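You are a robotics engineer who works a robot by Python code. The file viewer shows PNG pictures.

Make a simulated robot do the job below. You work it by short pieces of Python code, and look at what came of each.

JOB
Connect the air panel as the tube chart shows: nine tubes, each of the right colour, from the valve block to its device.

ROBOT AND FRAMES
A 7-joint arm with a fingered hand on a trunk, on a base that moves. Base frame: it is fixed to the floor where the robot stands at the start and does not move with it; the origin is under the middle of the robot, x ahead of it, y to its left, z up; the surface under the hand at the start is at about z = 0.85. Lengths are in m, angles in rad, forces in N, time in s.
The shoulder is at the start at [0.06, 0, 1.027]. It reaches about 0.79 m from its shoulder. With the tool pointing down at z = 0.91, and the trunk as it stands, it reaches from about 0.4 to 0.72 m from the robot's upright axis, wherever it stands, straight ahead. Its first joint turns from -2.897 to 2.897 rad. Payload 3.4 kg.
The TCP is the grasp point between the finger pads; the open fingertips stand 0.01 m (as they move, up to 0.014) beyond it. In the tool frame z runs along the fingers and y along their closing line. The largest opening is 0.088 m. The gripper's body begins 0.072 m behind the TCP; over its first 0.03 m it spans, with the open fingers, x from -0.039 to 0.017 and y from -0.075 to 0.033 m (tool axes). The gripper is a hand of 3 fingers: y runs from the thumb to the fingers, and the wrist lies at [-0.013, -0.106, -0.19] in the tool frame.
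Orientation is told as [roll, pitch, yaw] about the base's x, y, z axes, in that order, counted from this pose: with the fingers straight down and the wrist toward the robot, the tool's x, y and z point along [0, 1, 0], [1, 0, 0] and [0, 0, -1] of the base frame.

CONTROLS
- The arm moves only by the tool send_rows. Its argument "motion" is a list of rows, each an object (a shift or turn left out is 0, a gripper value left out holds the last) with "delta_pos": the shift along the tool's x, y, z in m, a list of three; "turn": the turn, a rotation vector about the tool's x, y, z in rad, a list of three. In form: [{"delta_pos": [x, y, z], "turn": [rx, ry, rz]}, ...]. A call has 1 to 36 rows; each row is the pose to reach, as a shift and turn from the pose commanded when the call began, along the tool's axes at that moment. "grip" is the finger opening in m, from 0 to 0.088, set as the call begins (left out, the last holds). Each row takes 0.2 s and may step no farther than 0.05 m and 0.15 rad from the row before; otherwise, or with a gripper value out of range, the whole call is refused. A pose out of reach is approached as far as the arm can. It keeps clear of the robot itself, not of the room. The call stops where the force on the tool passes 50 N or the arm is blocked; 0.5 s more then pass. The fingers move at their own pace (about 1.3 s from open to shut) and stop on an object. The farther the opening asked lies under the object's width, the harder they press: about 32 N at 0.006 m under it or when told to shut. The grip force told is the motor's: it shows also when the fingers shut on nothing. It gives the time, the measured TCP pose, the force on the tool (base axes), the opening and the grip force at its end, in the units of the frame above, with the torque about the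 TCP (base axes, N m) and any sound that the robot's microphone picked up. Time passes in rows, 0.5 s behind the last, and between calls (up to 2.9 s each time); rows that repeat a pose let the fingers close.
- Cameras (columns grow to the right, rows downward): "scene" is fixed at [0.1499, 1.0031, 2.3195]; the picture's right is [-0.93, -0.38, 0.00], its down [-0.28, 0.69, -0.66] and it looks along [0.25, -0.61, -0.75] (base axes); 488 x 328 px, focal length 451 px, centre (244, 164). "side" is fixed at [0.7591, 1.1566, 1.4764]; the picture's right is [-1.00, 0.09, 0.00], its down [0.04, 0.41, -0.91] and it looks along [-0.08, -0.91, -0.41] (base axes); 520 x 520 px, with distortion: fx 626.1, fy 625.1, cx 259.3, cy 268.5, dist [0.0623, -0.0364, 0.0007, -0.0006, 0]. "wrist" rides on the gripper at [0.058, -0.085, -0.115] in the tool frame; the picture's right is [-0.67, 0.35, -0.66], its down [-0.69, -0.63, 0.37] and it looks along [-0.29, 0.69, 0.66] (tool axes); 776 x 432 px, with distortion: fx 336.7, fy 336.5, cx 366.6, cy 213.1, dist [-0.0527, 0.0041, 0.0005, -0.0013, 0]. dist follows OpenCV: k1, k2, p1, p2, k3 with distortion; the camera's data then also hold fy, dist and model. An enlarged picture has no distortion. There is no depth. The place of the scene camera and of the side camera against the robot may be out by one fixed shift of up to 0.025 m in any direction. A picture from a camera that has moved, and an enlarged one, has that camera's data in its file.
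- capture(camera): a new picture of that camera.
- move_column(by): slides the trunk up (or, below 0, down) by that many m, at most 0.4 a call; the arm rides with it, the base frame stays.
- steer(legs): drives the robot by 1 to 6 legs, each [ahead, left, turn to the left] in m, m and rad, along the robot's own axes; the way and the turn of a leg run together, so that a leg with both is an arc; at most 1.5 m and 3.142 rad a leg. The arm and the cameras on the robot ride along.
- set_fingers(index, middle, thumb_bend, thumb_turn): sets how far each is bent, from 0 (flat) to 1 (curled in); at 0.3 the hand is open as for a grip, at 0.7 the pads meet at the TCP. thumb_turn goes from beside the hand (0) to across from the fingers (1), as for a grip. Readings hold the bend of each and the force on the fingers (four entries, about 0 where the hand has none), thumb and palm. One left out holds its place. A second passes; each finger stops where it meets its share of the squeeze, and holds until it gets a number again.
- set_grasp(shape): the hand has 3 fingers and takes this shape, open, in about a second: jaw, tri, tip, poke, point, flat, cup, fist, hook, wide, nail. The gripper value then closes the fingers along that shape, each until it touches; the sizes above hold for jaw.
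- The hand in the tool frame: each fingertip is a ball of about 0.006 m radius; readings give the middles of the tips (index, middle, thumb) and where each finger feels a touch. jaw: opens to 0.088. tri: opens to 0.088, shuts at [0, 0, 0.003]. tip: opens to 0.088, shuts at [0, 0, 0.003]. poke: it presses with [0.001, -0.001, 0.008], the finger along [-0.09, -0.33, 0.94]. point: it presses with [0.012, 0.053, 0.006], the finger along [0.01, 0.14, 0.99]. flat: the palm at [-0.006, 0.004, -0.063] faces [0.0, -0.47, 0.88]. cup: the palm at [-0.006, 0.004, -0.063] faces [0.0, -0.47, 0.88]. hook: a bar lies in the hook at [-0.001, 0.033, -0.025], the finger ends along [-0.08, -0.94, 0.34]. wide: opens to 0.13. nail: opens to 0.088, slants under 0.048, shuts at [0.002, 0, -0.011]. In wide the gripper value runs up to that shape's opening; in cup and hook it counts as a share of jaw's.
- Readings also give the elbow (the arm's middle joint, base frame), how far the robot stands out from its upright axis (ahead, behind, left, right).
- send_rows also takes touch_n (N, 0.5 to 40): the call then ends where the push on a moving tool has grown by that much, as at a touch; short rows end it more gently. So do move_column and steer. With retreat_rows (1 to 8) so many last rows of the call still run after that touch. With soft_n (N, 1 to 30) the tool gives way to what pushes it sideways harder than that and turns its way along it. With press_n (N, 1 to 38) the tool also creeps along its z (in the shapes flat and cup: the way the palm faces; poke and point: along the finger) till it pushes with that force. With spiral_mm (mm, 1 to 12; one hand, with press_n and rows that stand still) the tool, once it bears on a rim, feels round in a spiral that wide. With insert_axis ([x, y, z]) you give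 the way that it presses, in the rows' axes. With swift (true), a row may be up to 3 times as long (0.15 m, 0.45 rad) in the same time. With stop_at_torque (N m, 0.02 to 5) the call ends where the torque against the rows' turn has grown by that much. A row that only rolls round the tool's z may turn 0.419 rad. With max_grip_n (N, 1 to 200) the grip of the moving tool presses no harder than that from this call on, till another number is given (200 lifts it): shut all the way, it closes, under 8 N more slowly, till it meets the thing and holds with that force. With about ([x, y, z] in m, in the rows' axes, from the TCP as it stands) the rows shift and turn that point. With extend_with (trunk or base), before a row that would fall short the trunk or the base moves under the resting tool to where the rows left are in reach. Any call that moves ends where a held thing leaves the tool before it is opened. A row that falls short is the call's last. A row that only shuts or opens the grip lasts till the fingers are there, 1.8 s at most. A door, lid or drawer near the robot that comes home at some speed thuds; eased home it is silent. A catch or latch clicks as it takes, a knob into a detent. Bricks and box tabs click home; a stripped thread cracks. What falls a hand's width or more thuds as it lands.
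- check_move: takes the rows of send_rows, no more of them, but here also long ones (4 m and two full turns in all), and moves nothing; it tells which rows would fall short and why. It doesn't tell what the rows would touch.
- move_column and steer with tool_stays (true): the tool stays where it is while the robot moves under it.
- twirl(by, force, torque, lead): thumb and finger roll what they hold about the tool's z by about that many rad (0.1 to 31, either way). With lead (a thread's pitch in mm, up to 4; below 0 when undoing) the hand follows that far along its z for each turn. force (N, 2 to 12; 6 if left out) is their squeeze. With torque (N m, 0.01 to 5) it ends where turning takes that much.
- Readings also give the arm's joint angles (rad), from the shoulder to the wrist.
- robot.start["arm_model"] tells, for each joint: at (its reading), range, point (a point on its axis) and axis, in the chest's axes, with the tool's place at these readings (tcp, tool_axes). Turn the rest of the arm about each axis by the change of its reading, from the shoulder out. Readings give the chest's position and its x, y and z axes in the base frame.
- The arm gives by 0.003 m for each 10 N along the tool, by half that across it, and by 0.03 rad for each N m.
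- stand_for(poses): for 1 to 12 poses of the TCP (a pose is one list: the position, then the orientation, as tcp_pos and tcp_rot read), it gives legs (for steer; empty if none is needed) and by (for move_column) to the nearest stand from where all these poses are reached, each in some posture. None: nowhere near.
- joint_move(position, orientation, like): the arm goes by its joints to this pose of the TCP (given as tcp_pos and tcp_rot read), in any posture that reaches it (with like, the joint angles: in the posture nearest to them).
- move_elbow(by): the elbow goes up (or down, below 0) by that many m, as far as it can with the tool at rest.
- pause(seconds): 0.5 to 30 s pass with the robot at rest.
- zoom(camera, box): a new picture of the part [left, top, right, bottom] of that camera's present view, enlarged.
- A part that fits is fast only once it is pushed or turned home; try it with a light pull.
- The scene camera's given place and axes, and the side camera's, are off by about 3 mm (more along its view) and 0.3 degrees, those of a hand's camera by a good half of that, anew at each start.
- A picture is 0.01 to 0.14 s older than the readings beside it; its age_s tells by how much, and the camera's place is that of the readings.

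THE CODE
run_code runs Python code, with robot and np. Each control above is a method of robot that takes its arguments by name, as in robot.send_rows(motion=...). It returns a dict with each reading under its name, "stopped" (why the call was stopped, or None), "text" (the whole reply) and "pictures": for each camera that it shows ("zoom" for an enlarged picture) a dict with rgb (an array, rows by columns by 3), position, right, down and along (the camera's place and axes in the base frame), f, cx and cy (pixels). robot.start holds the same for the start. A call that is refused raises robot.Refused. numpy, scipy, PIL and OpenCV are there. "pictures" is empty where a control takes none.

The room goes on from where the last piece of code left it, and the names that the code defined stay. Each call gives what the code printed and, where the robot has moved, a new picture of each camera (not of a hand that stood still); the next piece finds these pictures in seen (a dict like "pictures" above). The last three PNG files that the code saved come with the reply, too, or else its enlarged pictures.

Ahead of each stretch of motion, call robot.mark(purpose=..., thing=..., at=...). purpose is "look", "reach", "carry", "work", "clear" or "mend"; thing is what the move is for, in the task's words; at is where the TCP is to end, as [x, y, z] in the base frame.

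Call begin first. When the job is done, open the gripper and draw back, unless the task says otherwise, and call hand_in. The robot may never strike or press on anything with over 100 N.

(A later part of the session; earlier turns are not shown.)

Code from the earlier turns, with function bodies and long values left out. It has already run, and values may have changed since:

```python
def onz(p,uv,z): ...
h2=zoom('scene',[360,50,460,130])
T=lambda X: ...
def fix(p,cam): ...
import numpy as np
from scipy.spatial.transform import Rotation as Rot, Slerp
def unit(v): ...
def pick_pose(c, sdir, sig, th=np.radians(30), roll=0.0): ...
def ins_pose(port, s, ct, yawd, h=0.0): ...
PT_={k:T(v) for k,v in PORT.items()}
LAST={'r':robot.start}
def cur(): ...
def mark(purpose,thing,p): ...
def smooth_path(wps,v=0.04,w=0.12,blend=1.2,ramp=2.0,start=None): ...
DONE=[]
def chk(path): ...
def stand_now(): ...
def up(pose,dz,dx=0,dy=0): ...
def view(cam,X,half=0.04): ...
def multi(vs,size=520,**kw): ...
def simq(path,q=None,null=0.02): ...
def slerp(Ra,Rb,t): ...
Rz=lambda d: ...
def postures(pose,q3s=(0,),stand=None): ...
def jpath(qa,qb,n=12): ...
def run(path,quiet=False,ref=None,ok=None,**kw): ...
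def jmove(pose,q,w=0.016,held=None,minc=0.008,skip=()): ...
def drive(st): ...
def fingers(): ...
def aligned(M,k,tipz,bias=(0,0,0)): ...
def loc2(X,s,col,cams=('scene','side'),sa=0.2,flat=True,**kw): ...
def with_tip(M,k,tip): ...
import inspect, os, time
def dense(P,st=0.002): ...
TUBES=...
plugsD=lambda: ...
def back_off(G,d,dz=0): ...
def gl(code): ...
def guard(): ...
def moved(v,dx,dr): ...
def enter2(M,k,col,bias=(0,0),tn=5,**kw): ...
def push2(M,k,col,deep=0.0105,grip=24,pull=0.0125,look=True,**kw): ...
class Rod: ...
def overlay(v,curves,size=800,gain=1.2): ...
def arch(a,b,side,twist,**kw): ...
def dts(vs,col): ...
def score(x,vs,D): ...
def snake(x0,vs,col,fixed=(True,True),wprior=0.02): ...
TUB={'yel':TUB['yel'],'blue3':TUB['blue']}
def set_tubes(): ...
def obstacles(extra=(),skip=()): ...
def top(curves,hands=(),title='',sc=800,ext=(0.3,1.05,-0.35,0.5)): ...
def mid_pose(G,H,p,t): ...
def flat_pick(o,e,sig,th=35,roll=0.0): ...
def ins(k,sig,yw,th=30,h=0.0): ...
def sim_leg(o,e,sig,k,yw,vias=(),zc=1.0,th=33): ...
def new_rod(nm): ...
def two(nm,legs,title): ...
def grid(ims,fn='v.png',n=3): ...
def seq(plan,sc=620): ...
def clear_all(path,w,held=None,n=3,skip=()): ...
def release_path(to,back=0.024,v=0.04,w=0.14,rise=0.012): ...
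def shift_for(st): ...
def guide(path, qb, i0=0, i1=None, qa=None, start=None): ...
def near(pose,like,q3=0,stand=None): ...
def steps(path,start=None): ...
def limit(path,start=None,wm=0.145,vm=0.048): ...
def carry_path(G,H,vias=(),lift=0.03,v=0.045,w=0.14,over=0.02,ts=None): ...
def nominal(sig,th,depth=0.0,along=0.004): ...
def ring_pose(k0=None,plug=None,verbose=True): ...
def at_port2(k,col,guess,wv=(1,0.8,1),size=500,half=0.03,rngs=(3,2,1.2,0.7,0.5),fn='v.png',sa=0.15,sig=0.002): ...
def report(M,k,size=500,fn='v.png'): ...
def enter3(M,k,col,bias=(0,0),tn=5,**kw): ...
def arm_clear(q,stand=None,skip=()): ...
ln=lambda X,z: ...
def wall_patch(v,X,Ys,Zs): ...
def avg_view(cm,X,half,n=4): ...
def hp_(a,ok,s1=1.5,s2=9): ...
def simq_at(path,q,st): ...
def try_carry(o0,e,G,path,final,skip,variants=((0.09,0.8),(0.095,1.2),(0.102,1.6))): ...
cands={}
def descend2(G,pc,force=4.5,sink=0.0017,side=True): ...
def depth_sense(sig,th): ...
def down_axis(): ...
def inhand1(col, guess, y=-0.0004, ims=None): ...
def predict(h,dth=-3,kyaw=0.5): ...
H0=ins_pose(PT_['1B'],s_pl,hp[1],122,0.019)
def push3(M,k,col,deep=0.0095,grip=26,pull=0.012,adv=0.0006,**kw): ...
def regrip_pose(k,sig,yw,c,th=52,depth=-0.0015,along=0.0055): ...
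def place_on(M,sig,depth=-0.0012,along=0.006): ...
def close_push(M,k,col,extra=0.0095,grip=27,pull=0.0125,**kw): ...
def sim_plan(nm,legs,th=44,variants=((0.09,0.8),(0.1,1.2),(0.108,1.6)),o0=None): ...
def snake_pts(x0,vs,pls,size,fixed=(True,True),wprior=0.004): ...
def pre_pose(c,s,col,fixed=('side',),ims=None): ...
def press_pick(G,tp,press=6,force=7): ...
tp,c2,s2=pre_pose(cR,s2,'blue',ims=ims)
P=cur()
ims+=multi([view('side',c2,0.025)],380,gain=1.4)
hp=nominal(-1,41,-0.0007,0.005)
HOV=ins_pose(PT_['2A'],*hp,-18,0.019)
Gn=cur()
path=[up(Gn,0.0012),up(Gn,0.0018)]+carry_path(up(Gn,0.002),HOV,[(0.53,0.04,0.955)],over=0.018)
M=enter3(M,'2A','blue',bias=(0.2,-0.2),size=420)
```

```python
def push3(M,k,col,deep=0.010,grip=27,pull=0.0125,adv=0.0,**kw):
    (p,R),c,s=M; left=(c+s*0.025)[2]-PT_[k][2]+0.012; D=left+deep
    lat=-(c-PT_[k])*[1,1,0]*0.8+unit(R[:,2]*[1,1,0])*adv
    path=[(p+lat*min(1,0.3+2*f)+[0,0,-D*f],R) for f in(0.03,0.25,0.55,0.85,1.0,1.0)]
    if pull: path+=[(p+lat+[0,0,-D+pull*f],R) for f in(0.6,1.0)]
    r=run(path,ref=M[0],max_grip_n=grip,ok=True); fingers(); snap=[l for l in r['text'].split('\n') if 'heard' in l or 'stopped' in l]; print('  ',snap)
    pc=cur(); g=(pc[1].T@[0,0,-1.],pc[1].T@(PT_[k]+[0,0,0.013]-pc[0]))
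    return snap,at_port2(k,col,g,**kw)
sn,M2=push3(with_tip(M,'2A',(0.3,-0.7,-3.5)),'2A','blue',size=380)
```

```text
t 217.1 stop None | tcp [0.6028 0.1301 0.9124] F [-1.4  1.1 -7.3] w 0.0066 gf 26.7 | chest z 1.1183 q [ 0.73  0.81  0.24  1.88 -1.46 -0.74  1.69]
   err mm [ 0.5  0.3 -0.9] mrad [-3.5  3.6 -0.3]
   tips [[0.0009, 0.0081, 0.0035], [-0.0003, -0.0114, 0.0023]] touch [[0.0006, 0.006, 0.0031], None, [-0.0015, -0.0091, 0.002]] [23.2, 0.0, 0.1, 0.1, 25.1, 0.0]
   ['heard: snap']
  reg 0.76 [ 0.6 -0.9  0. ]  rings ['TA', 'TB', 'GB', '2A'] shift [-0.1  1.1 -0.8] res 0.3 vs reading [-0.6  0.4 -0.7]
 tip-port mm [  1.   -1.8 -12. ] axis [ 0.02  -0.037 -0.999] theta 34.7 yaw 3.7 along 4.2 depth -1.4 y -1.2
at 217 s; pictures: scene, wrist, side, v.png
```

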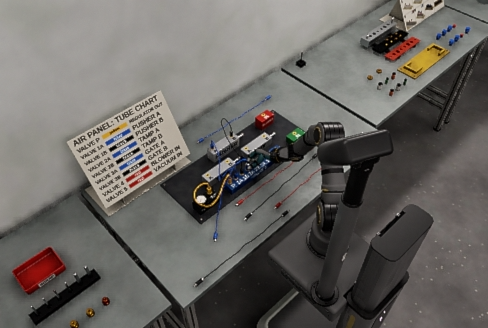

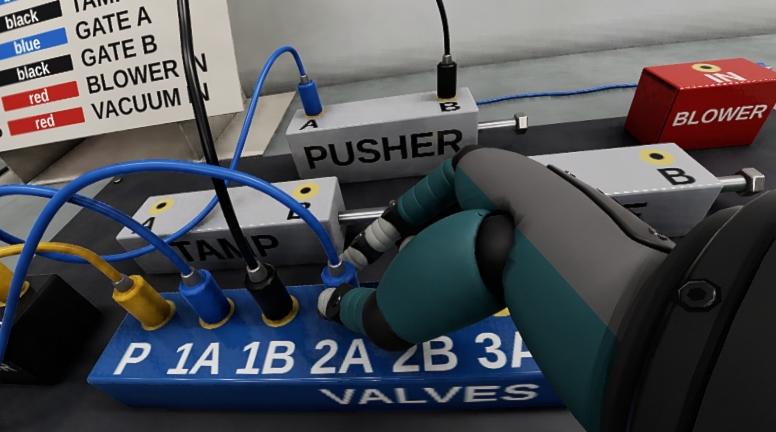

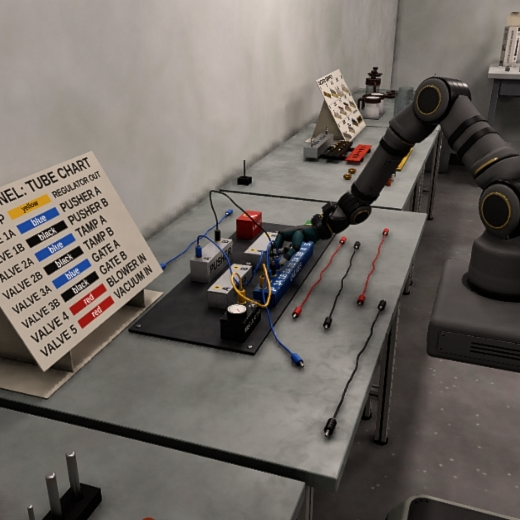

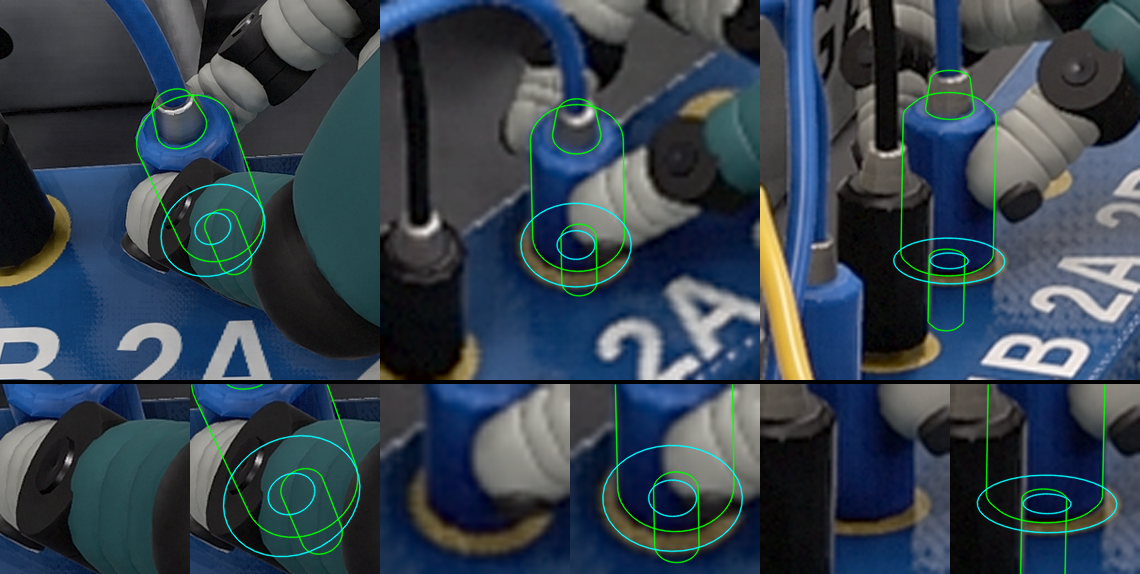

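```python
DONE.append('2A'); guard()
for f in os.listdir('.'):
    if f.endswith('.png'): os.remove(f)
X0=T(onz(fix(robot.start['pictures']['scene'],'scene'),(215,238),0.8585)); print(X0)
cL,sL,v2=loc2(X0,unit([-0.6,0.8,0]),'blue',rngs=(6,4,3,2,1.2,0.7,0.5),sa=0.4)
oB=new_rod('blue1'); G_=flat_pick(oB,1,-1,44); H_=ins('2A',-1,-18,41,0.018); oB.EI=0.1**3; oB.carry(1,[G_]+carry_path(G_,H_,[(0.53,0.04,0.955)])+[up(H_,-0.018)])
vw=[view(cm,np.array([0.58,0.3,0.92]),0.19) for cm in('scene','side')]
grid(multi(v2,300,plugs=[(cL,sL)])+[overlay(v,[(oB.x,(255,0,0))],size=640) for v in vw][:0],'w.png',n=2); grid([overlay(v,[(oB.x,(255,0,0))],size=700) for v in vw])
for yw in(-30,-15,0,15,30,45):
    I=ins('TA',1,yw,38); print(yw,clear_all([I,up(I,0.02)],0.02),[q.round(2) for q in postures(I)][:1])
```

```text
[0.4587 0.4399 0.8585]
plug [0.4644 0.433  0.858 ] [-0.6777  0.7353  0.0011]
-30 ([('tamp', 12, 'tip', 0), ('reg', 50, 'thumb', 0), ('plugREG', 52, 'thumb', 0)], ('tube', 'yel', 40.6, 'wrist', 0)) []
-15 ([('tamp', 12, 'tip', 0), ('gauge', 23, 'camera', 0), ('reg', 26, 'camera', 0)], ('tube', 'yel', 8.8, 'wrist', 0)) [array([-0.47,  1.33,  0.  ,  0.68, -1.11,  1.32,  0.81])]
0 ([('gauge', 8, 'camera', 0), ('tamp', 12, 'tip', 0), ('reg', 19, 'camera', 0)], ('tube', 'yel', -13.3, 'wrist', 0)) [array([-0.46,  1.08,  0.  ,  1.17, -1.31,  1.03,  0.96])]
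15 ([('tamp', 12, 'tip', 0), ('gauge', 15, 'camera', 0), ('plugREG', 23, 'thumb', 0)], ('tube', 'yel', -6.9, 'flange', 0)) [array([-0.43,  0.92,  0.  ,  1.47, -1.6 ,  0.8 ,  1.11])]
30 ([('tamp', 12, 'tip', 0), ('plugREG', 15, 'thumb', 0), ('reg', 30, 'thumb', 0)], ('tube', 'yel', -5.0, 'camera', 0)) [array([-0.37,  0.82,  0.  ,  1.68, -2.03,  0.62,  1.34])]
45 ([('tamp', 12, 'tip', 0), ('plugREG', 17, 'thumb', 0), ('reg', 34, 'thumb', 0)], ('tube', 'yel', 6.1, 'palm', 0)) [array([-0.28,  0.75,  0.  ,  1.81, -2.61,  0.52,  1.68])]
at 217 s; pictures: w.png, v.png
```

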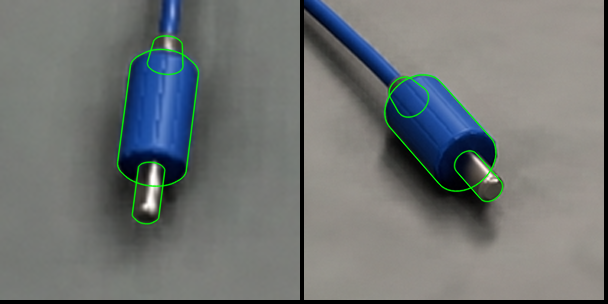

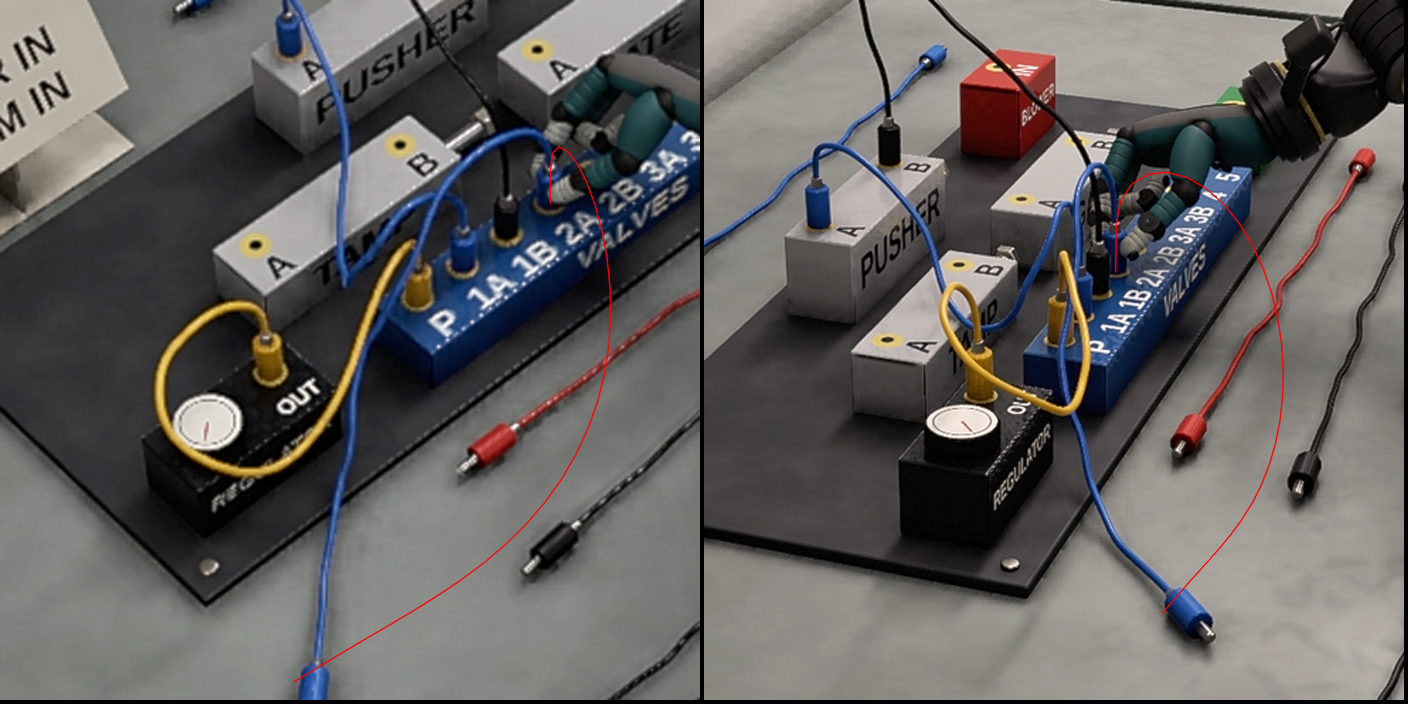

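```python
def rod_from(k,c,s,vw,pls,size,e=0,x0=None,Lg=0.1):
    # rod with end (1-e) seated in port k and end e lying at c,s
    A=PT_[k]+[0,0,0.032]; C=c-s*0.019; t=np.linspace(0,1,27)[:,None]
    x=(1-t)**3*A+3*(1-t)**2*t*(A+[0,0,0.12])+3*(1-t)*t*t*(C-s*0.15)+t**3*C; x=np.r_[[PT_[k]],x,[c+s*0.013]]
    if pls: x=snake_pts(x,vw,pls,size)
    d=np.r_[0,np.cumsum(np.linalg.norm(np.diff(x[1:-1],axis=0),axis=1))]; x[1:-1]=np.c_[[np.interp(np.linspace(0,d[-1],27),d,x[1:-1,i]) for i in range(3)]].T
    o=Rod(x[::-1] if e==0 else x,Lg=Lg,gj=1.2,wp=0.35,mu=0.7,L=0.4); o.hold(1-e,PT_[k]+[0,0,0.013],np.array([0,0,-1.]),np.array([1.,0,0])); return o
oB=rod_from('2A',cL,sL,vw,[[(550,165),(545,138),(520,131),(480,145),(445,185),(420,245),(395,295),(365,350),(352,420),(338,500),(327,580),(317,660)],
 [(412,225),(411,185),(398,164),(380,172),(374,220),(374,280),(362,360),(362,400),(378,440),(385,495),(415,550),(465,590)]],700)
TUB['blue1']=oB.x.copy(); set_tubes(); print(oB.x[2:-2:3].round(3))
ST=np.array([0.14,0.27,stand_now()[2]]); G=pick_pose(cL,sL,1,np.radians(45),0.04); PRE=up(G,0.036,0.006,0.0); PD=shift_for(ST)(PRE); pn=cur(); print(clear_all([G],0.021))
path=limit(release_path([(np.array([0.5,0.13,0.99]),slerp(pn[1],PD[1],0.35)),(np.array([0.41,0.3,0.97]),slerp(pn[1],PD[1],0.9)),PD],v=0.038)); q1=simq(path); print(len(path),clear_all(path[2:],0.021),q1[-1].round(2),q1[:,3].max().round(2))
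print('drive',clear_all([(PD[0]+(PRE[0]-PD[0])*t,PD[1]) for t in np.linspace(0,1,6)],0.02))
hp=nominal(1,40,-0.0005); HOV=ins_pose(PT_['TA'],*hp,-22,0.019); ims=[]
for nm,vias,ts in(('a',[(0.52,0.44,1.0),(0.64,0.39,1.025),(0.69,0.31,0.975)],[0.2,0.7,0.97]),('b',[(0.53,0.47,0.98),(0.67,0.44,1.01),(0.70,0.33,0.965)],[0.2,0.7,0.97])):
    p3=carry_path(G,HOV,vias,ts=ts,over=0.016); cands[nm]=p3; q3=simq_at([G]+p3,q1[-1,:7],ST); print(nm,len(p3),clear_all(p3[2:],0.009,hp,skip=('blue1',)),q3[-1].round(2),q3[:,3].min().round(2))
    os_=try_carry(oB,0,G,p3,up(HOV,-0.018),('blue1',),variants=((0.092,0.8),(0.1,1.2),(0.11,1.6))); ims.append(top([(o.x,cl) for o,cl in zip(os_,((255,0,0),(0,0,0),(0,0,255)))],[HOV,G],nm,sc=600,ext=(0.3,0.95,-0.2,0.6))); print([o.x[:,2].max().round(3) for o in os_])
os.remove('w.png'); grid(ims)
```

```text
length 0.403
[[0.488 0.408 0.856]
 [0.52  0.375 0.852]
 [0.547 0.341 0.867]
 [0.568 0.312 0.896]
 [0.577 0.283 0.931]
 [0.585 0.247 0.96 ]
 [0.598 0.207 0.979]
 [0.602 0.162 0.974]
 [0.6   0.133 0.94 ]]
([('table', 0, 'tip', 0), ('plate', 37, 'middle', 0), ('reg', 39, 'palm', 0)], ('tube', 'blue1', 5.3, 'middle', 0))
15 ([('plug2A', 7, 'tip', 0), ('valve', 25, 'tip', 0), ('plug1B', 32, 'tip', 0)], ('tube', 'blue1', 13.1, 'tip', 0)) [ 0.41  0.66  0.34  2.26 -1.87 -0.84  1.34  0.  ] 2.31
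drive ([('table', 36, 'tip', 5), ('gauge', 45, 'palm', 5), ('reg', 47, 'palm', 5)], ('tube', 'yel', -0.2, 'palm', 5))
a 17 ([('tamp', 8, 'tip', 14), ('gauge', 48, 'camera', 14), ('plate', 51, 'tip', 14)], ('tube', 'yel', 10.3, 'tip', 5)) [-1.14  1.95 -1.82  1.42 -2.04 -1.17  3.    0.03] 1.42
[np.float64(1.047), np.float64(1.08), np.float64(1.081)]
b 17 ([('tamp', 8, 'tip', 14), ('gauge', 48, 'camera', 14), ('plate', 51, 'tip', 14)], ('tube', 'yel', 11.1, 'middle', 0)) [-1.14  1.96 -1.84  1.42 -2.01 -1.19  3.    0.03] 1.35
[np.float64(1.047), np.float64(1.08), np.float64(1.081)]
at 217 s; pictures: v.png
```

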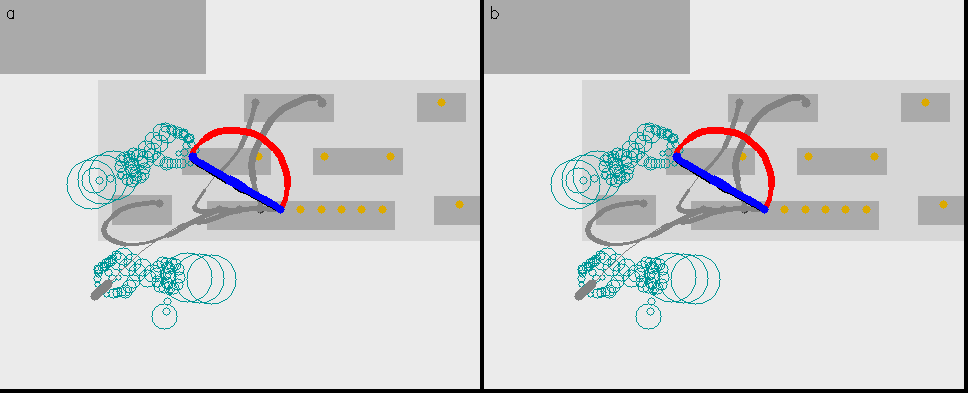

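```python
G=pick_pose(cL,sL,1,np.radians(44),0.04); PRE=up(G,0.034,-0.008,0.0); PD=shift_for(ST)(PRE)
path=limit(release_path([(np.array([0.5,0.12,0.99]),slerp(pn[1],PD[1],0.35)),(np.array([0.40,0.3,0.97]),slerp(pn[1],PD[1],0.9)),PD],v=0.038)); print(clear_all(path[2:],0.021),clear_all([PRE],0.021))
mark('clear','blue tube at valve 2A',PD[0]); r=run(path,grip=0.021)
mark('reach','blue tube, free plug',PRE[0]); drive(ST)
os.remove('v.png'); ims=[]; tp,c2,s2=pre_pose(cL,sL,'blue',fixed=('side',),ims=ims); grid(ims)
G=pick_pose(c2,s2,1,np.radians(44),0.04); qG=simq([G])[-1,:7]; print(qG.round(2))
base=carry_path(G,HOV,[(0.52,0.44,1.0),(0.64,0.39,1.025),(0.69,0.31,0.975)],ts=[0.2,0.7,0.97],over=0.016,w=0.115)
def pitched(path,deg,i0,i1,axis=(0,-1,0)):
    out=[]
    for i,(p,R) in enumerate(path):
        t=np.clip((i-i0)/(i1-i0),0,1); out.append((p,Rot.from_rotvec(np.array(axis,float)*np.radians(deg)*np.sin(np.pi*t)).as_matrix()@R))
    return out
qb=near(base[-4],np.array([-0.4,1,0,1.2,-1.2,1.1,0.9])); print(qb.round(2))
cands={'guide':limit(guide(base,qb,1,len(base)-4,qa=qG,start=G),G),'front':limit(pitched(base,42,0,len(base)-3,axis=(0.3,-0.95,0)),G),'plain':base}
for nm,p3 in cands.items():
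    q3=simq(p3,qG); print(nm,len(p3),clear_all(p3[2:],0.009,hp,skip=('blue1',))); print(q3[[4,8,12,-1]].round(2)); chk([G]+p3)
```

```text
([('plug2A', 7, 'tip', 0), ('valve', 25, 'tip', 0), ('plug1B', 33, 'tip', 0)], ('tube', 'blue1', 13.3, 'tip', 0)) ([('table', 34, 'tip', 0), ('reg', 58, 'palm', 0), ('gauge', 59, 'palm', 0)], ('tube', 'yel', 13.4, 'palm', 0))
t 220.6 stop None | tcp [0.3818 0.3601 0.8946] F [ 0.3 -0.3  0. ] w 0.0209 gf 0.1 | chest z 1.1186 q [ 0.52  0.66  0.44  2.34 -1.86 -0.76  1.28]
   err mm [-3.7  2.5  0.7] mrad [-0.2 -4.2 -2. ]
t 222.0 stop None | tcp [0.4575 0.4296 0.8948] F [-0.1 -0.4 -0.2] w 0.0209 gf 0.0 | chest z 1.1193 q [ 0.52  0.66  0.44  2.34 -1.86 -0.76  1.28]
stand [ 0.1414  0.2701 -0.0132]
plug [0.4643 0.4331 0.8585] [-0.6778  0.7352  0.0012] hand shift [ 0.1 -0.   0.1] plug shift [ 0.  -0.1]
[ 0.48  0.81  0.4   2.24 -1.86 -0.73  1.22]
[-0.46  0.65  0.    1.53 -0.97  1.11  0.98]
guide 23 ([('tamp', 8, 'tip', 20), ('table', 39, 'tip', 0), ('gauge', 48, 'camera', 20)], ('tube', 'yel', 12.8, 'palm', 0))
[[ 0.2   0.23  0.37  2.43 -1.75 -0.55  1.22  0.  ]
 [-0.07 -0.1   0.31  2.49 -1.59 -0.2   1.18  0.  ]
 [-0.24  0.03  0.29  2.31 -1.35  0.33  1.1   0.  ]
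 [-0.37  0.89  0.04  1.43 -1.19  1.22  1.15  0.  ]]
would fall short: row 23, 24 (row 23: the arm would meet the robot's body; short by 0.017 m and 0.052 rad; another posture of the arm reaches the last pose; with extend_with the robot looks for a place from which the rows are in reach)
fingertips at the last pose, as now bent (base frame): [[0.752, -0.048, 0.936], [0.759, -0.014, 0.97], [0.73, -0.024, 0.939]]
front 28 ([('tamp', 8, 'tip', 25), ('gauge', 48, 'camera', 25), ('plate', 51, 'tip', 25)], ('tube', 'yel', 10.1, 'tip', 11))
[[ 0.38  0.3   0.39  2.49 -1.46 -0.77  1.05  0.  ]
 [ 0.17  0.02  0.29  2.57 -1.04 -0.71  0.83  0.02]
 [-0.09  0.01  0.28  2.57  0.11 -0.62  0.    0.02]
 [-0.34  0.9   0.09  1.43  1.92 -1.24 -1.99  0.  ]]
would fall short: row 9, 10, 11, 12, 13, 14, 15 (row 9: joint 4 at its end (1 is at the shoulder); short by 0.004 m and 0.035 rad; another posture of the arm reaches the last pose; with extend_with the robot looks for a place from which the rows are in reach)
fingertips at the last pose, as now bent (base frame): [[0.752, -0.048, 0.936], [0.759, -0.014, 0.97], [0.73, -0.024, 0.939]]
plain 19 ([('tamp', 8, 'tip', 16), ('gauge', 48, 'camera', 16), ('plate', 51, 'tip', 16)], ('tube', 'yel', 10.6, 'tip', 6))
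[[ 0.11  0.1   0.29  2.26 -2.2  -0.59  2.19  0.  ]
 [-0.96  0.18 -0.65  2.03 -2.86 -0.55  3.    0.02]
 [-1.44  0.95 -1.4   1.72 -2.54 -0.86  3.    0.01]
 [-1.15  1.95 -1.82  1.43 -2.03 -1.17  3.    0.03]]
would fall short: row 19, 20 (row 19: the arm would meet the robot's body; short by 0.016 m and 0.035 rad; another posture of the arm reaches the last pose; with extend_with the robot looks for a place from which the rows are in reach)
fingertips at the last pose, as now bent (base frame): [[0.752, -0.048, 0.936], [0.759, -0.014, 0.97], [0.73, -0.024, 0.939]]
at 222 s; pictures: scene, wrist, side, v.png
```

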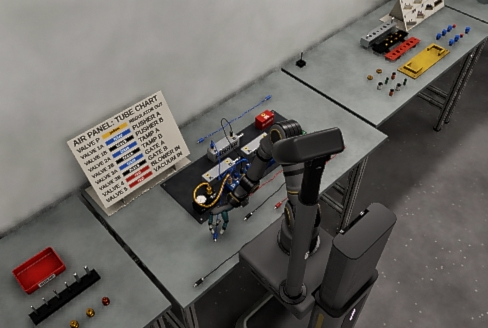

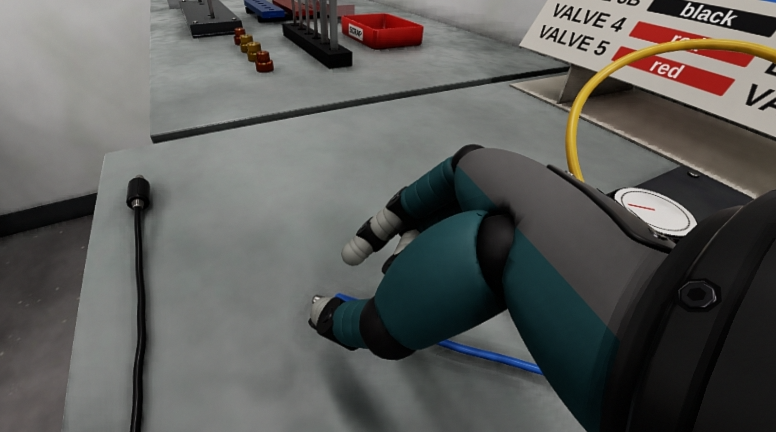

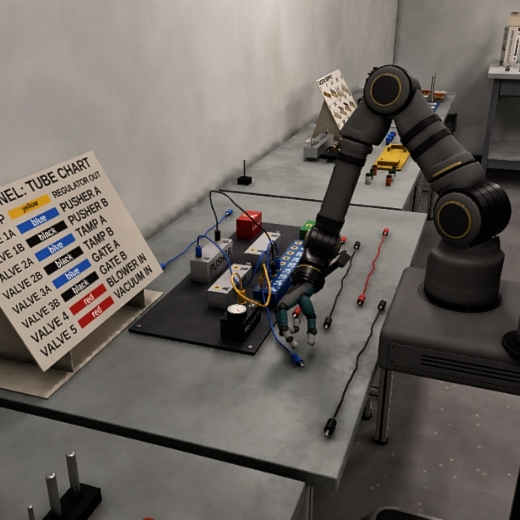

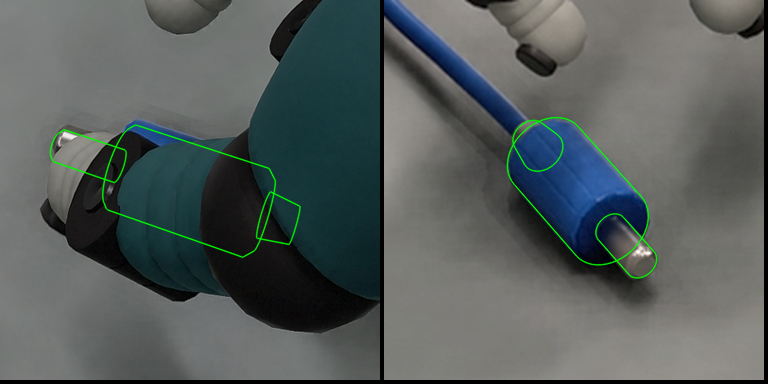

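```python
for zA,tA,zB,tB,pA,pB in((0.99,0.0,1.0,1.0,(0.5,0.44),(0.69,0.33)),(1.0,0.0,1.02,1.0,(0.52,0.45),(0.69,0.33)),(1.02,0.0,1.02,1.0,(0.54,0.45),(0.69,0.35))):
    A=(np.r_[pA,zA],slerp(G[1],HOV[1],tA)); Bp=(np.r_[pB,zB],slerp(G[1],HOV[1],tB))
    pa=limit(smooth_path([up(G,0.035),A],start=G,v=0.045,ramp=1.5),G); qa=simq(pa,qG)[-1,:7]; qb=near(Bp,np.array([-0.4,1,0,1.2,-1.2,1.1,0.9]),0.2)
    jp=jpath(qa,qb,16); pb=limit(smooth_path([up(HOV,0.018),HOV],start=Bp,v=0.04,ramp=1.5),Bp)
    print(len(pa),len(pb),qa.round(2),qb.round(2),'min z',min(p[2] for p,_ in jp).round(3),clear_all(jp,0.009,hp,skip=('blue1',)),'tip-yel',min(np.linalg.norm(TUBES['yel']-(p+R@(hp[1]+hp[0]*0.025)),axis=1).min() for p,R in jp).round(3))
    print(np.array([p for p,_ in jp[::4]]).round(2).tolist())
```

```text
5 4 [ 0.3   0.33  0.31  2.25 -1.93 -0.98  1.68] [-0.36  0.84  0.2   1.3  -1.2   1.43  1.04] min z 0.947 ([('gauge', 29, 'tip', 3), ('reg', 38, 'tip', 3), ('chart', 65, 'index', 9)], ('tube', 'yel', -9.3, 'thumb', 2)) tip-yel 0.034
[[0.54, 0.44, 0.98], [0.67, 0.41, 0.95], [0.75, 0.36, 0.95], [0.74, 0.33, 0.98]]
5 4 [ 0.27  0.36  0.3   2.16 -1.95 -0.97  1.76] [-0.36  0.8   0.2   1.3  -1.18  1.45  1.  ] min z 0.966 ([('gauge', 53, 'tip', 2), ('reg', 62, 'tip', 2), ('chart', 65, 'tip', 9)], ('tube', 'yel', 2.1, 'thumb', 1)) tip-yel 0.045
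[[0.56, 0.45, 0.99], [0.69, 0.42, 0.97], [0.76, 0.37, 0.98], [0.75, 0.33, 1.0]]
6 5 [ 0.25  0.36  0.29  2.07 -2.   -1.01  1.86] [-0.4   0.84  0.2   1.23 -1.17  1.49  0.99] min z 0.99 ([('chart', 56, 'tip', 9), ('gauge', 82, 'tip', 2), ('reg', 89, 'tip', 2)], ('tube', 'yel', 26.1, 'thumb', 1)) tip-yel 0.06
[[0.58, 0.45, 1.01], [0.72, 0.43, 0.99], [0.78, 0.39, 0.99], [0.76, 0.35, 1.0]]
at 222 s; pictures: none, as the robot has not moved
```

```python
def press_pick(G,tp,press=4,force=7,hold=2):
    d=tp[0]-G[0]; ax=[float(a) for a in tp[1].T@[0,0,-1.]]; h=0.0055
    path=[(G[0]+[d[0]*(1-k),d[1]*(1-k),h+(d[2]-h)*(1-t)],slerp(tp[1],G[1],k)) for t,k in((0.2,0.4),(0.55,0.85),(0.85,1),(1,1),(1,1),(1,1),(1,1))]
    r=run(path,ref=tp,press_n=press,insert_axis=ax); fingers(); f=r['contact_force'][2]; print('   z over plan mm',((cur()[0]-G[0])*1e3).round(1))
    if cur()[0][2]-G[0][2]>0.0025: raise RuntimeError('standing too high')
    P=cur(); r=run([up(P,-float(np.clip((5.5-f)*0.00045,0.0004,0.0024)))]*hold,grip=0.0,max_grip_n=force); fingers()
press_pick(G,tp)
ims=[]; h1=inhand1('blue',nominal(1,44),ims=ims); grid(ims+multi([view('side',c2,0.025)],420,gain=1.4))
```

```text
t 223.7 stop None | tcp [0.4681 0.4271 0.8617] F [ 0.4  0.5 -0.9] w 0.0209 gf 0.2 | chest z 1.1193 q [ 0.48  0.81  0.4   2.24 -1.87 -0.73  1.24]
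   err mm [-1.  -1.6 -4.1] mrad [-2.9  1.4  6. ]
   tips [[0.001, 0.0161, 0.0035], [-0.0008, -0.0173, 0.0019]] touch None [0.0, 0.0, 0.0, 0.1, 0.2, 0.0]
   z over plan mm [-1.  -1.6  1.4]
t 224.7 stop None | tcp [0.4692 0.4269 0.8592] F [-0.6 -1.3  3.9] w 0.0095 gf 7.3 | chest z 1.1194 q [ 0.48  0.82  0.4   2.23 -1.88 -0.74  1.24]
   err mm [ 1.2 -0.1 -0.1] mrad [0. 0. 0.]
   tips [[0.0006, 0.0094, 0.0044], [0.0018, -0.0136, 0.0028]] touch [[0.0014, 0.0055, 0.0045], None, [0.0003, -0.0122, 0.0054]] [4.4, 0.0, 0.0, 0.0, 7.4, 0.0]
in hand: theta 44.4 yaw 1.0 along 6.3 depth 1.2 raw y -1.4 rawdepth 0.1
at 225 s; pictures: scene, wrist, side, v.png
```

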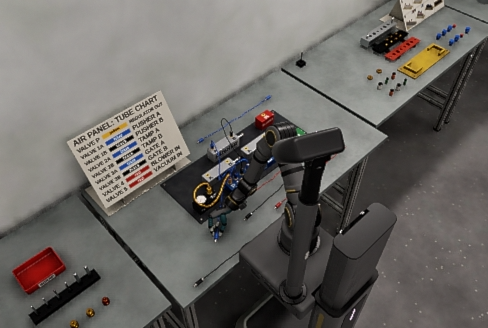

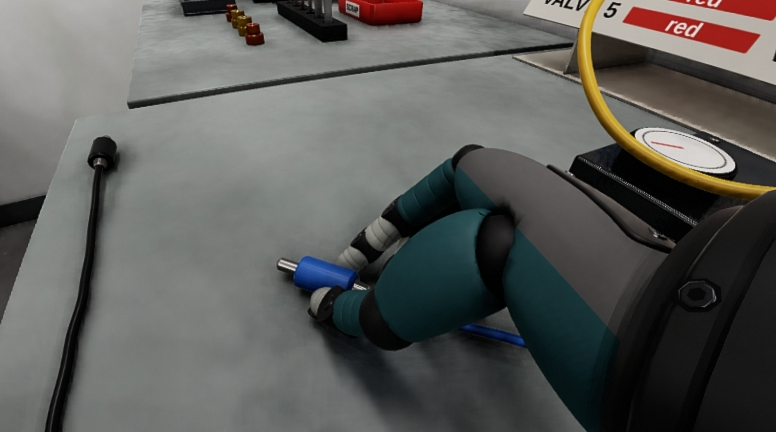

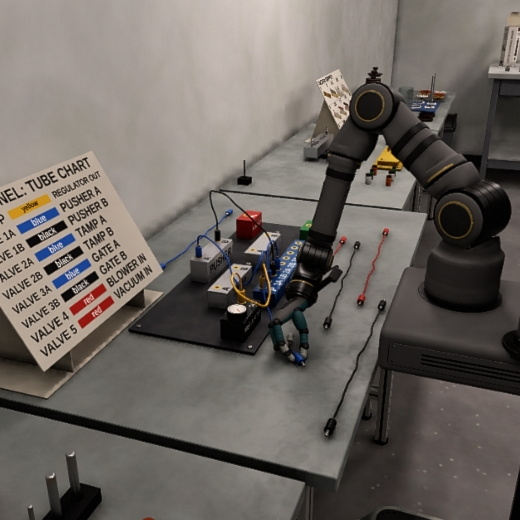

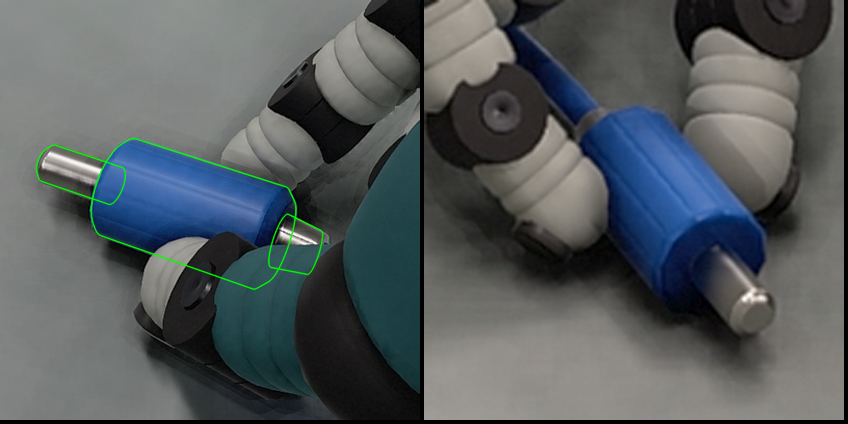

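```python
P=cur(); pv=P[0]+P[1]@[0,-0.018,0.009]; ax=unit(s2); 
Rr=Rot.from_rotvec(ax*0.06).as_matrix()
if (Rr@(P[1]@[0,0.03,0]))[2]>(P[1]@[0,0.03,0])[2]: Rr=Rr.T
P2=(pv+Rr@(P[0]-pv)+[0,0,-0.0003],Rr@P[1])
r=run([P2,P2],max_grip_n=1.5); fingers()
ims=[]; h1=inhand1('blue',nominal(1,44),y=-0.0015,ims=ims); grid(ims+multi([view('side',c2,0.025)],420,gain=1.4))
```

```text
t 225.7 stop None | tcp [0.4707 0.4275 0.8594] F [1.1 0.3 9.8] w 0.0078 gf 1.6 | chest z 1.1191 q [ 0.44  0.8   0.39  2.22 -1.89 -0.71  1.32]
   err mm [1.2 0.3 1.6] mrad [ 1.7 -5.3 -8. ]
   tips [[0.0004, 0.0075, 0.0042], [0.0014, -0.0148, 0.0033]] touch [[-0.0021, 0.0066, 0.0068], None, [0.0007, -0.0122, 0.0048]] [11.4, 0.1, 0.0, 0.0, 4.8, 0.0]
in hand: theta 43.6 yaw 0.4 along 6.7 depth 1.6 raw y -2.1 rawdepth 0.9
at 226 s; pictures: scene, wrist, side, v.png
```

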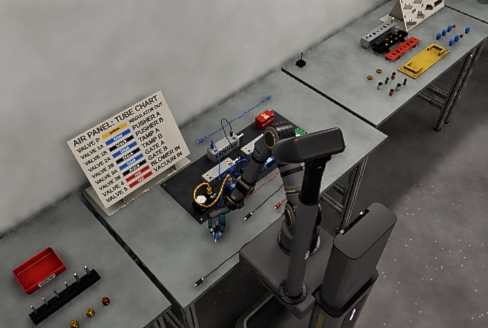

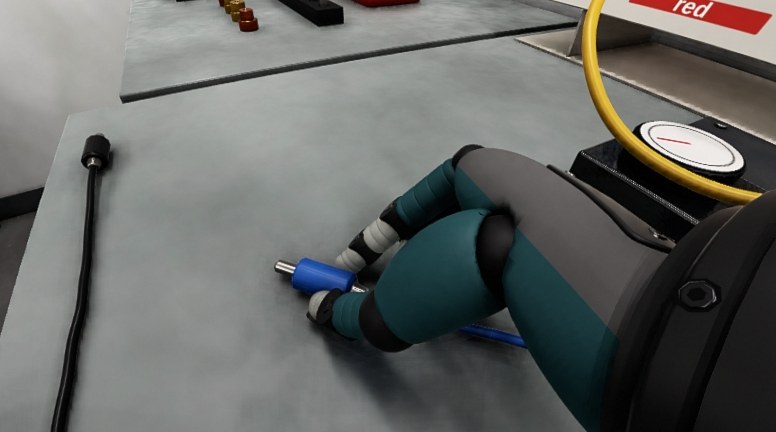

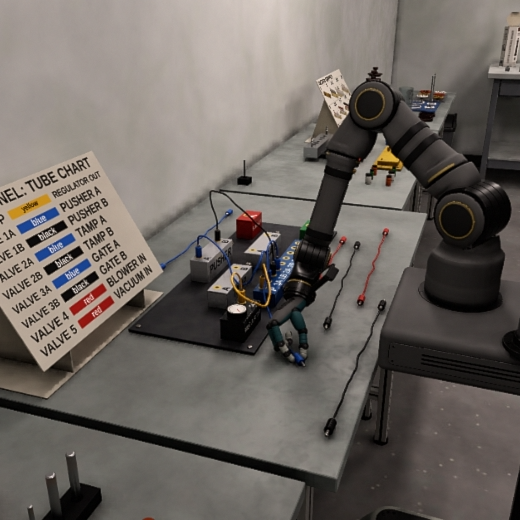

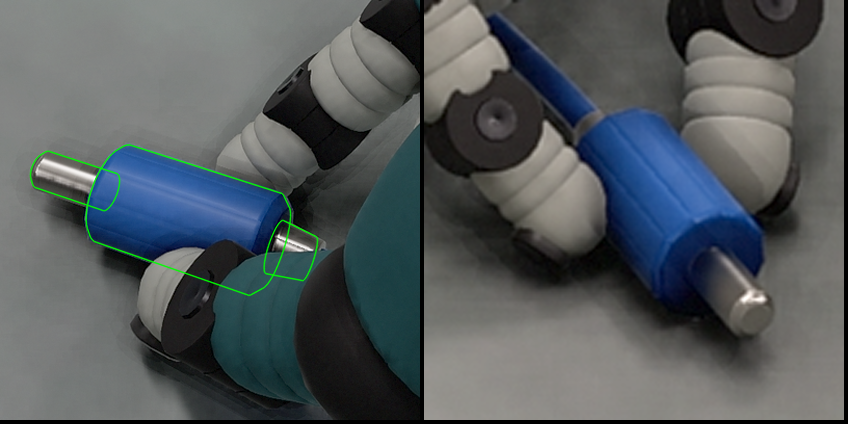

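```python
Gn=cur(); hp=nominal(1,40,-0.0003,0.006); HOV=ins_pose(PT_['TA'],*hp,-22,0.02)
A=(np.array([0.54,0.45,1.02]),G[1]); Bp=(np.array([0.69,0.35,1.02]),HOV[1])
pa=[up(Gn,0.002),up(Gn,0.003)]+limit(smooth_path([up(Gn,0.035),A],start=up(Gn,0.003),v=0.047,ramp=1.3),up(Gn,0.003))
mark('carry','blue tube to tamp A',HOV[0])
r=run(pa,max_grip_n=4); fingers(); print(depth_sense(1,42))
qb=near(Bp,np.array([-0.4,1,0,1.2,-1.2,1.1,0.9]),0.2); jmove(Bp,qb,0.009,hp); fingers()
h2=inhand1('blue',hp,y=-0.001); hp=predict(h2,-1.5,1.0); H0=ins_pose(PT_['TA'],unit(hp[0]*[1,0,1]),hp[1],-22,0.02); HOV=aligned((H0,H0[0]+H0[1]@hp[1],H0[1]@hp[0]),'TA',0.007)
pb=limit(smooth_path([up(HOV,0.018),HOV],v=0.042,ramp=1.3)); print(clear_all(pb,0.009,hp,skip=('blue1',)))
r=run(pb); fingers(); print(depth_sense(1,38))
M=at_port2('TA','blue',hp,wv=(1,0.5,0.7))
```

```text
t 227.9 stop None | tcp [0.5391 0.4502 1.0179] F [ 0.5  0.1 -0.5] w 0.0069 gf 3.4 | chest z 1.1199 q [ 0.35  0.38  0.4   2.06 -2.04 -0.98  1.89]
   err mm [-0.9  0.2 -2.1] mrad [-1.4  2.8  8. ]
   tips [[0.0015, 0.0092, 0.004], [0.001, -0.0144, 0.0022]] touch [[0.0007, 0.0051, 0.0039], None, [0.0007, -0.0086, 0.0036]] [3.3, 0.0, 0.0, 0.1, 3.3, 0.0]
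0.5
jmove [-0.4   0.85  0.2   1.23 -1.17  1.49  0.99] [('chart', (0.0534, 'tip', 8)), ('gauge', (0.0838, 'tip', 1)), ('plugREG', (0.0886, 'tip', 14))]
Traceback (most recent call last):
  File "code151", line 7, in <module>
    qb=near(Bp,np.array([-0.4,1,0,1.2,-1.2,1.1,0.9]),0.2); jmove(Bp,qb,0.009,hp); fingers()
                                                           ~~~~~^^^^^^^^^^^^^^^^
  File "code36", line 5, in jmove
    bp,br=basepose(*pose); r=rec(robot.joint_move(position=bp,orientation=br,like=[float(x) for x in q]))
                                 ~~~~~~~~~~~~~~~~^^^^^^^^^^^^^^^^^^^^^^^^^^^^^^^^^^^^^^^^^^^^^^^^^^^^^^^
Refused: it found no way there; nothing moved
at 228 s; pictures: scene, wrist, side
```

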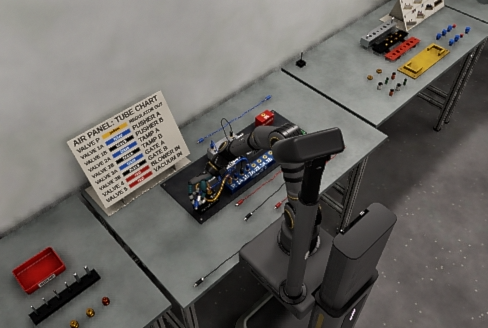

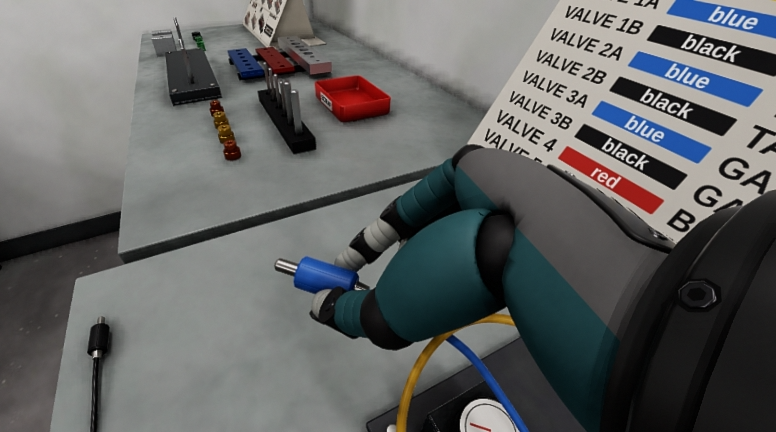

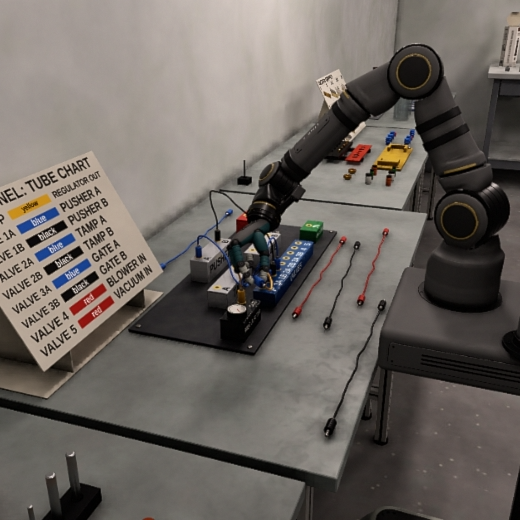

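```python
vw=[view(cm,np.array([0.6,0.3,0.96]),0.17) for cm in('scene','side')]
grid(multi(vw,700,gain=1.3)+multi([view('wrist',np.array([0.59,0.36,0.97]),0.09)],500,gain=1.3))
```

```text
at 228 s; pictures: none, as the robot has not moved
```

```python
grid(multi(vw,640,gain=1.3)+multi([view('wrist',np.array([0.59,0.36,0.97]),0.09)],640,gain=1.3))
```

```text
at 228 s; pictures: v.png
```

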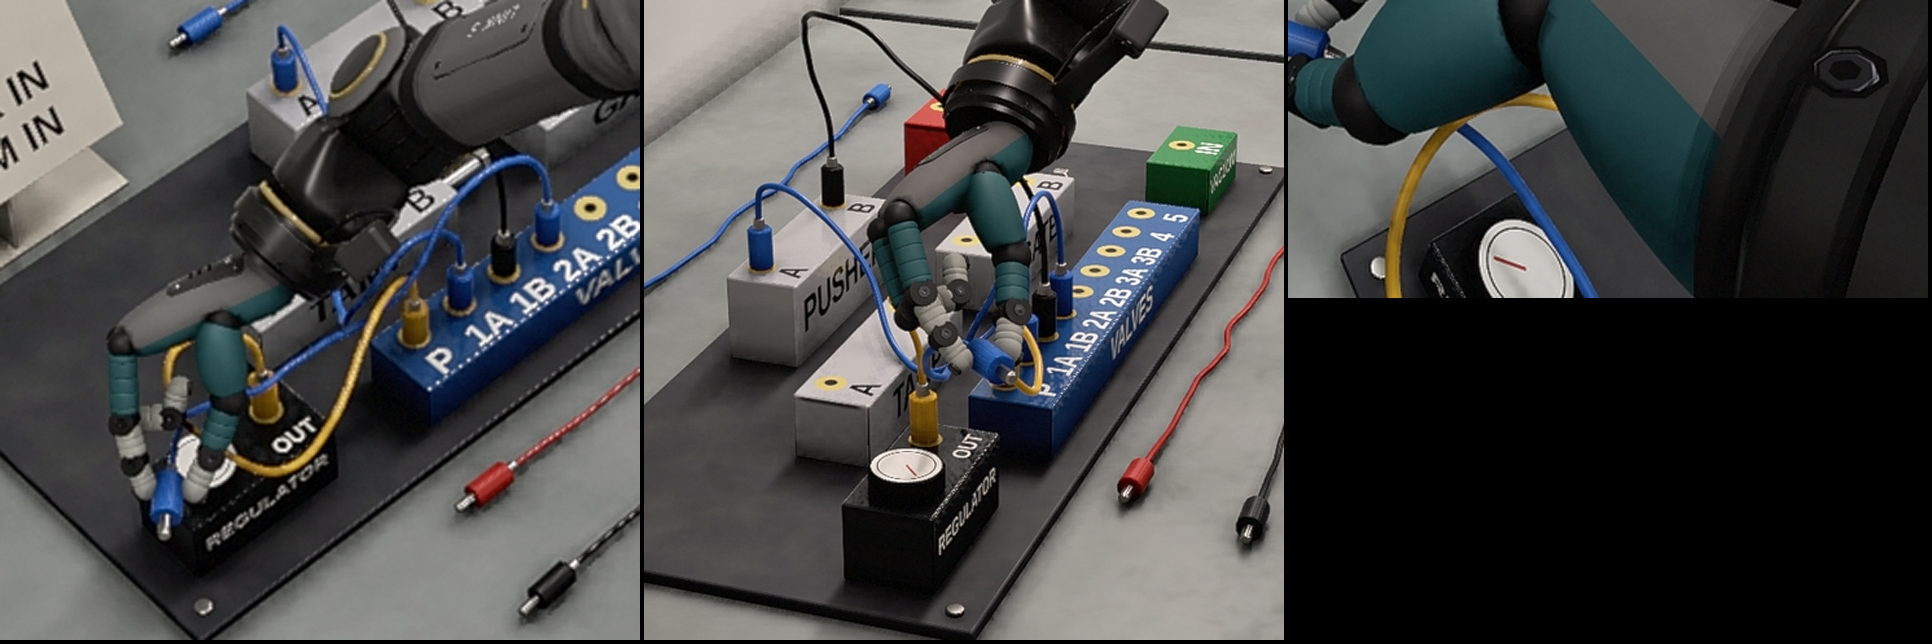

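```python
os.remove('v.png')
HA=unit([0.013,0.106,0.19])
def swing(Ra,Rb,t,tilt,sense):
    # hand axis goes by azimuth (through +X) and tilt; the roll about it is spread evenly
    a,b=Ra@HA,Rb@HA; az=lambda v:np.arctan2(v[1],v[0]); el=lambda v:np.arccos(-v[2])
    fr=lambda z,e:Rz(np.degrees(z))@Rot.from_rotvec([0,-e,0]).as_matrix()
    La,Lb=fr(az(a),el(a)).T@Ra,fr(az(b),el(b)).T@Rb; ro=Rot.from_matrix(Lb@La.T).as_rotvec()[2]
    if ro*sense<0: ro+=2*np.pi*sense
    e=el(a)*(1-t)+el(b)*t; e+=(np.radians(tilt)-e)*np.sin(np.pi*t)
    return fr(az(a)*(1-t)+az(b)*t,e)@Rz(np.degrees(ro*t))@La
h2=inhand1('blue',hp,y=-0.0018); hp=predict(h2,-4,1.0); H0=ins_pose(PT_['TA'],unit(hp[0]*[1,0,1]),hp[1],-20,0.02); HOV=aligned((H0,H0[0]+H0[1]@hp[1],H0[1]@hp[0]),'TA',0.008)
P=cur()
for tilt in(70,80):
  for sense in(1,-1):
    Rs=[swing(P[1],HOV[1],t,tilt,sense) for t in np.linspace(0,1,41)]; tot=sum(Rot.from_matrix(b@a.T).magnitude() for a,b in zip(Rs,Rs[1:])); n=int(tot/0.135)+1
    pts=dense([P[0],(0.6,0.44,1.025),(0.67,0.40,1.02),(0.695,0.34,0.99),up(HOV,0.022)[0]],0.001); path=[(pts[int((len(pts)-1)*(i/n)**0.9)],swing(P[1],HOV[1],i/n,tilt,sense)) for i in range(1,n+1)]+[up(HOV,0.008),HOV]
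    path=limit(path); cands[(tilt,sense)]=path; q3=simq(path); print(tilt,sense,round(tot,2),len(path),clear_all(path,0.009,hp,skip=('blue1',)),q3[-1].round(2),'min|q6|',np.abs(q3[:,5]).min().round(2),'q4',q3[:,3].max().round(2))
    if len(path)<=36: chk(path)
```

```text
in hand: theta 39.8 yaw -2.7 along 5.7 depth 0.6 raw y -1.6 rawdepth 0.8
70 1 2.9 24 ([('tamp', 9, 'tip', 23), ('gauge', 39, 'camera', 23), ('reg', 42, 'camera', 23)], ('tube', 'yel', 15.5, 'camera', 16)) [-0.33  0.93  0.13  1.43  1.81 -1.31 -1.95  0.  ] min|q6| 0.84 q4 2.4
every row is in reach
fingertips at the last pose, as now bent (base frame): [[0.749, -0.043, 0.935], [0.764, -0.008, 0.97], [0.733, -0.026, 0.936]]
70 -1 5.9 46 ([('tamp', 9, 'tip', 45), ('gauge', 39, 'camera', 45), ('reg', 42, 'camera', 45)], ('tube', 'yel', -15.7, 'camera', 38)) [ 0.13  2.06  2.3   1.51 -0.72 -2.01  3.    0.19] min|q6| 0.6 q4 2.4
80 1 3.21 26 ([('tamp', 9, 'tip', 25), ('gauge', 39, 'camera', 25), ('reg', 42, 'camera', 25)], ('tube', 'yel', 9.3, 'camera', 16)) [-0.25  0.94  0.24  1.43  1.74 -1.36 -1.94  0.  ] min|q6| 0.95 q4 2.42
every row is in reach
fingertips at the last pose, as now bent (base frame): [[0.749, -0.043, 0.935], [0.764, -0.008, 0.97], [0.733, -0.026, 0.936]]
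80 -1 5.73 47 ([('tamp', 9, 'tip', 46), ('gauge', 32, 'palm', 28), ('plugREG', 34, 'palm', 23)], ('tube', 'yel', -20.8, 'camera', 39)) [ 0.13  2.06  2.3   1.51 -0.72 -2.01  3.    0.19] min|q6| 0.82 q4 2.42
at 228 s; pictures: scene, wrist, side, 1093_zoom.png
```

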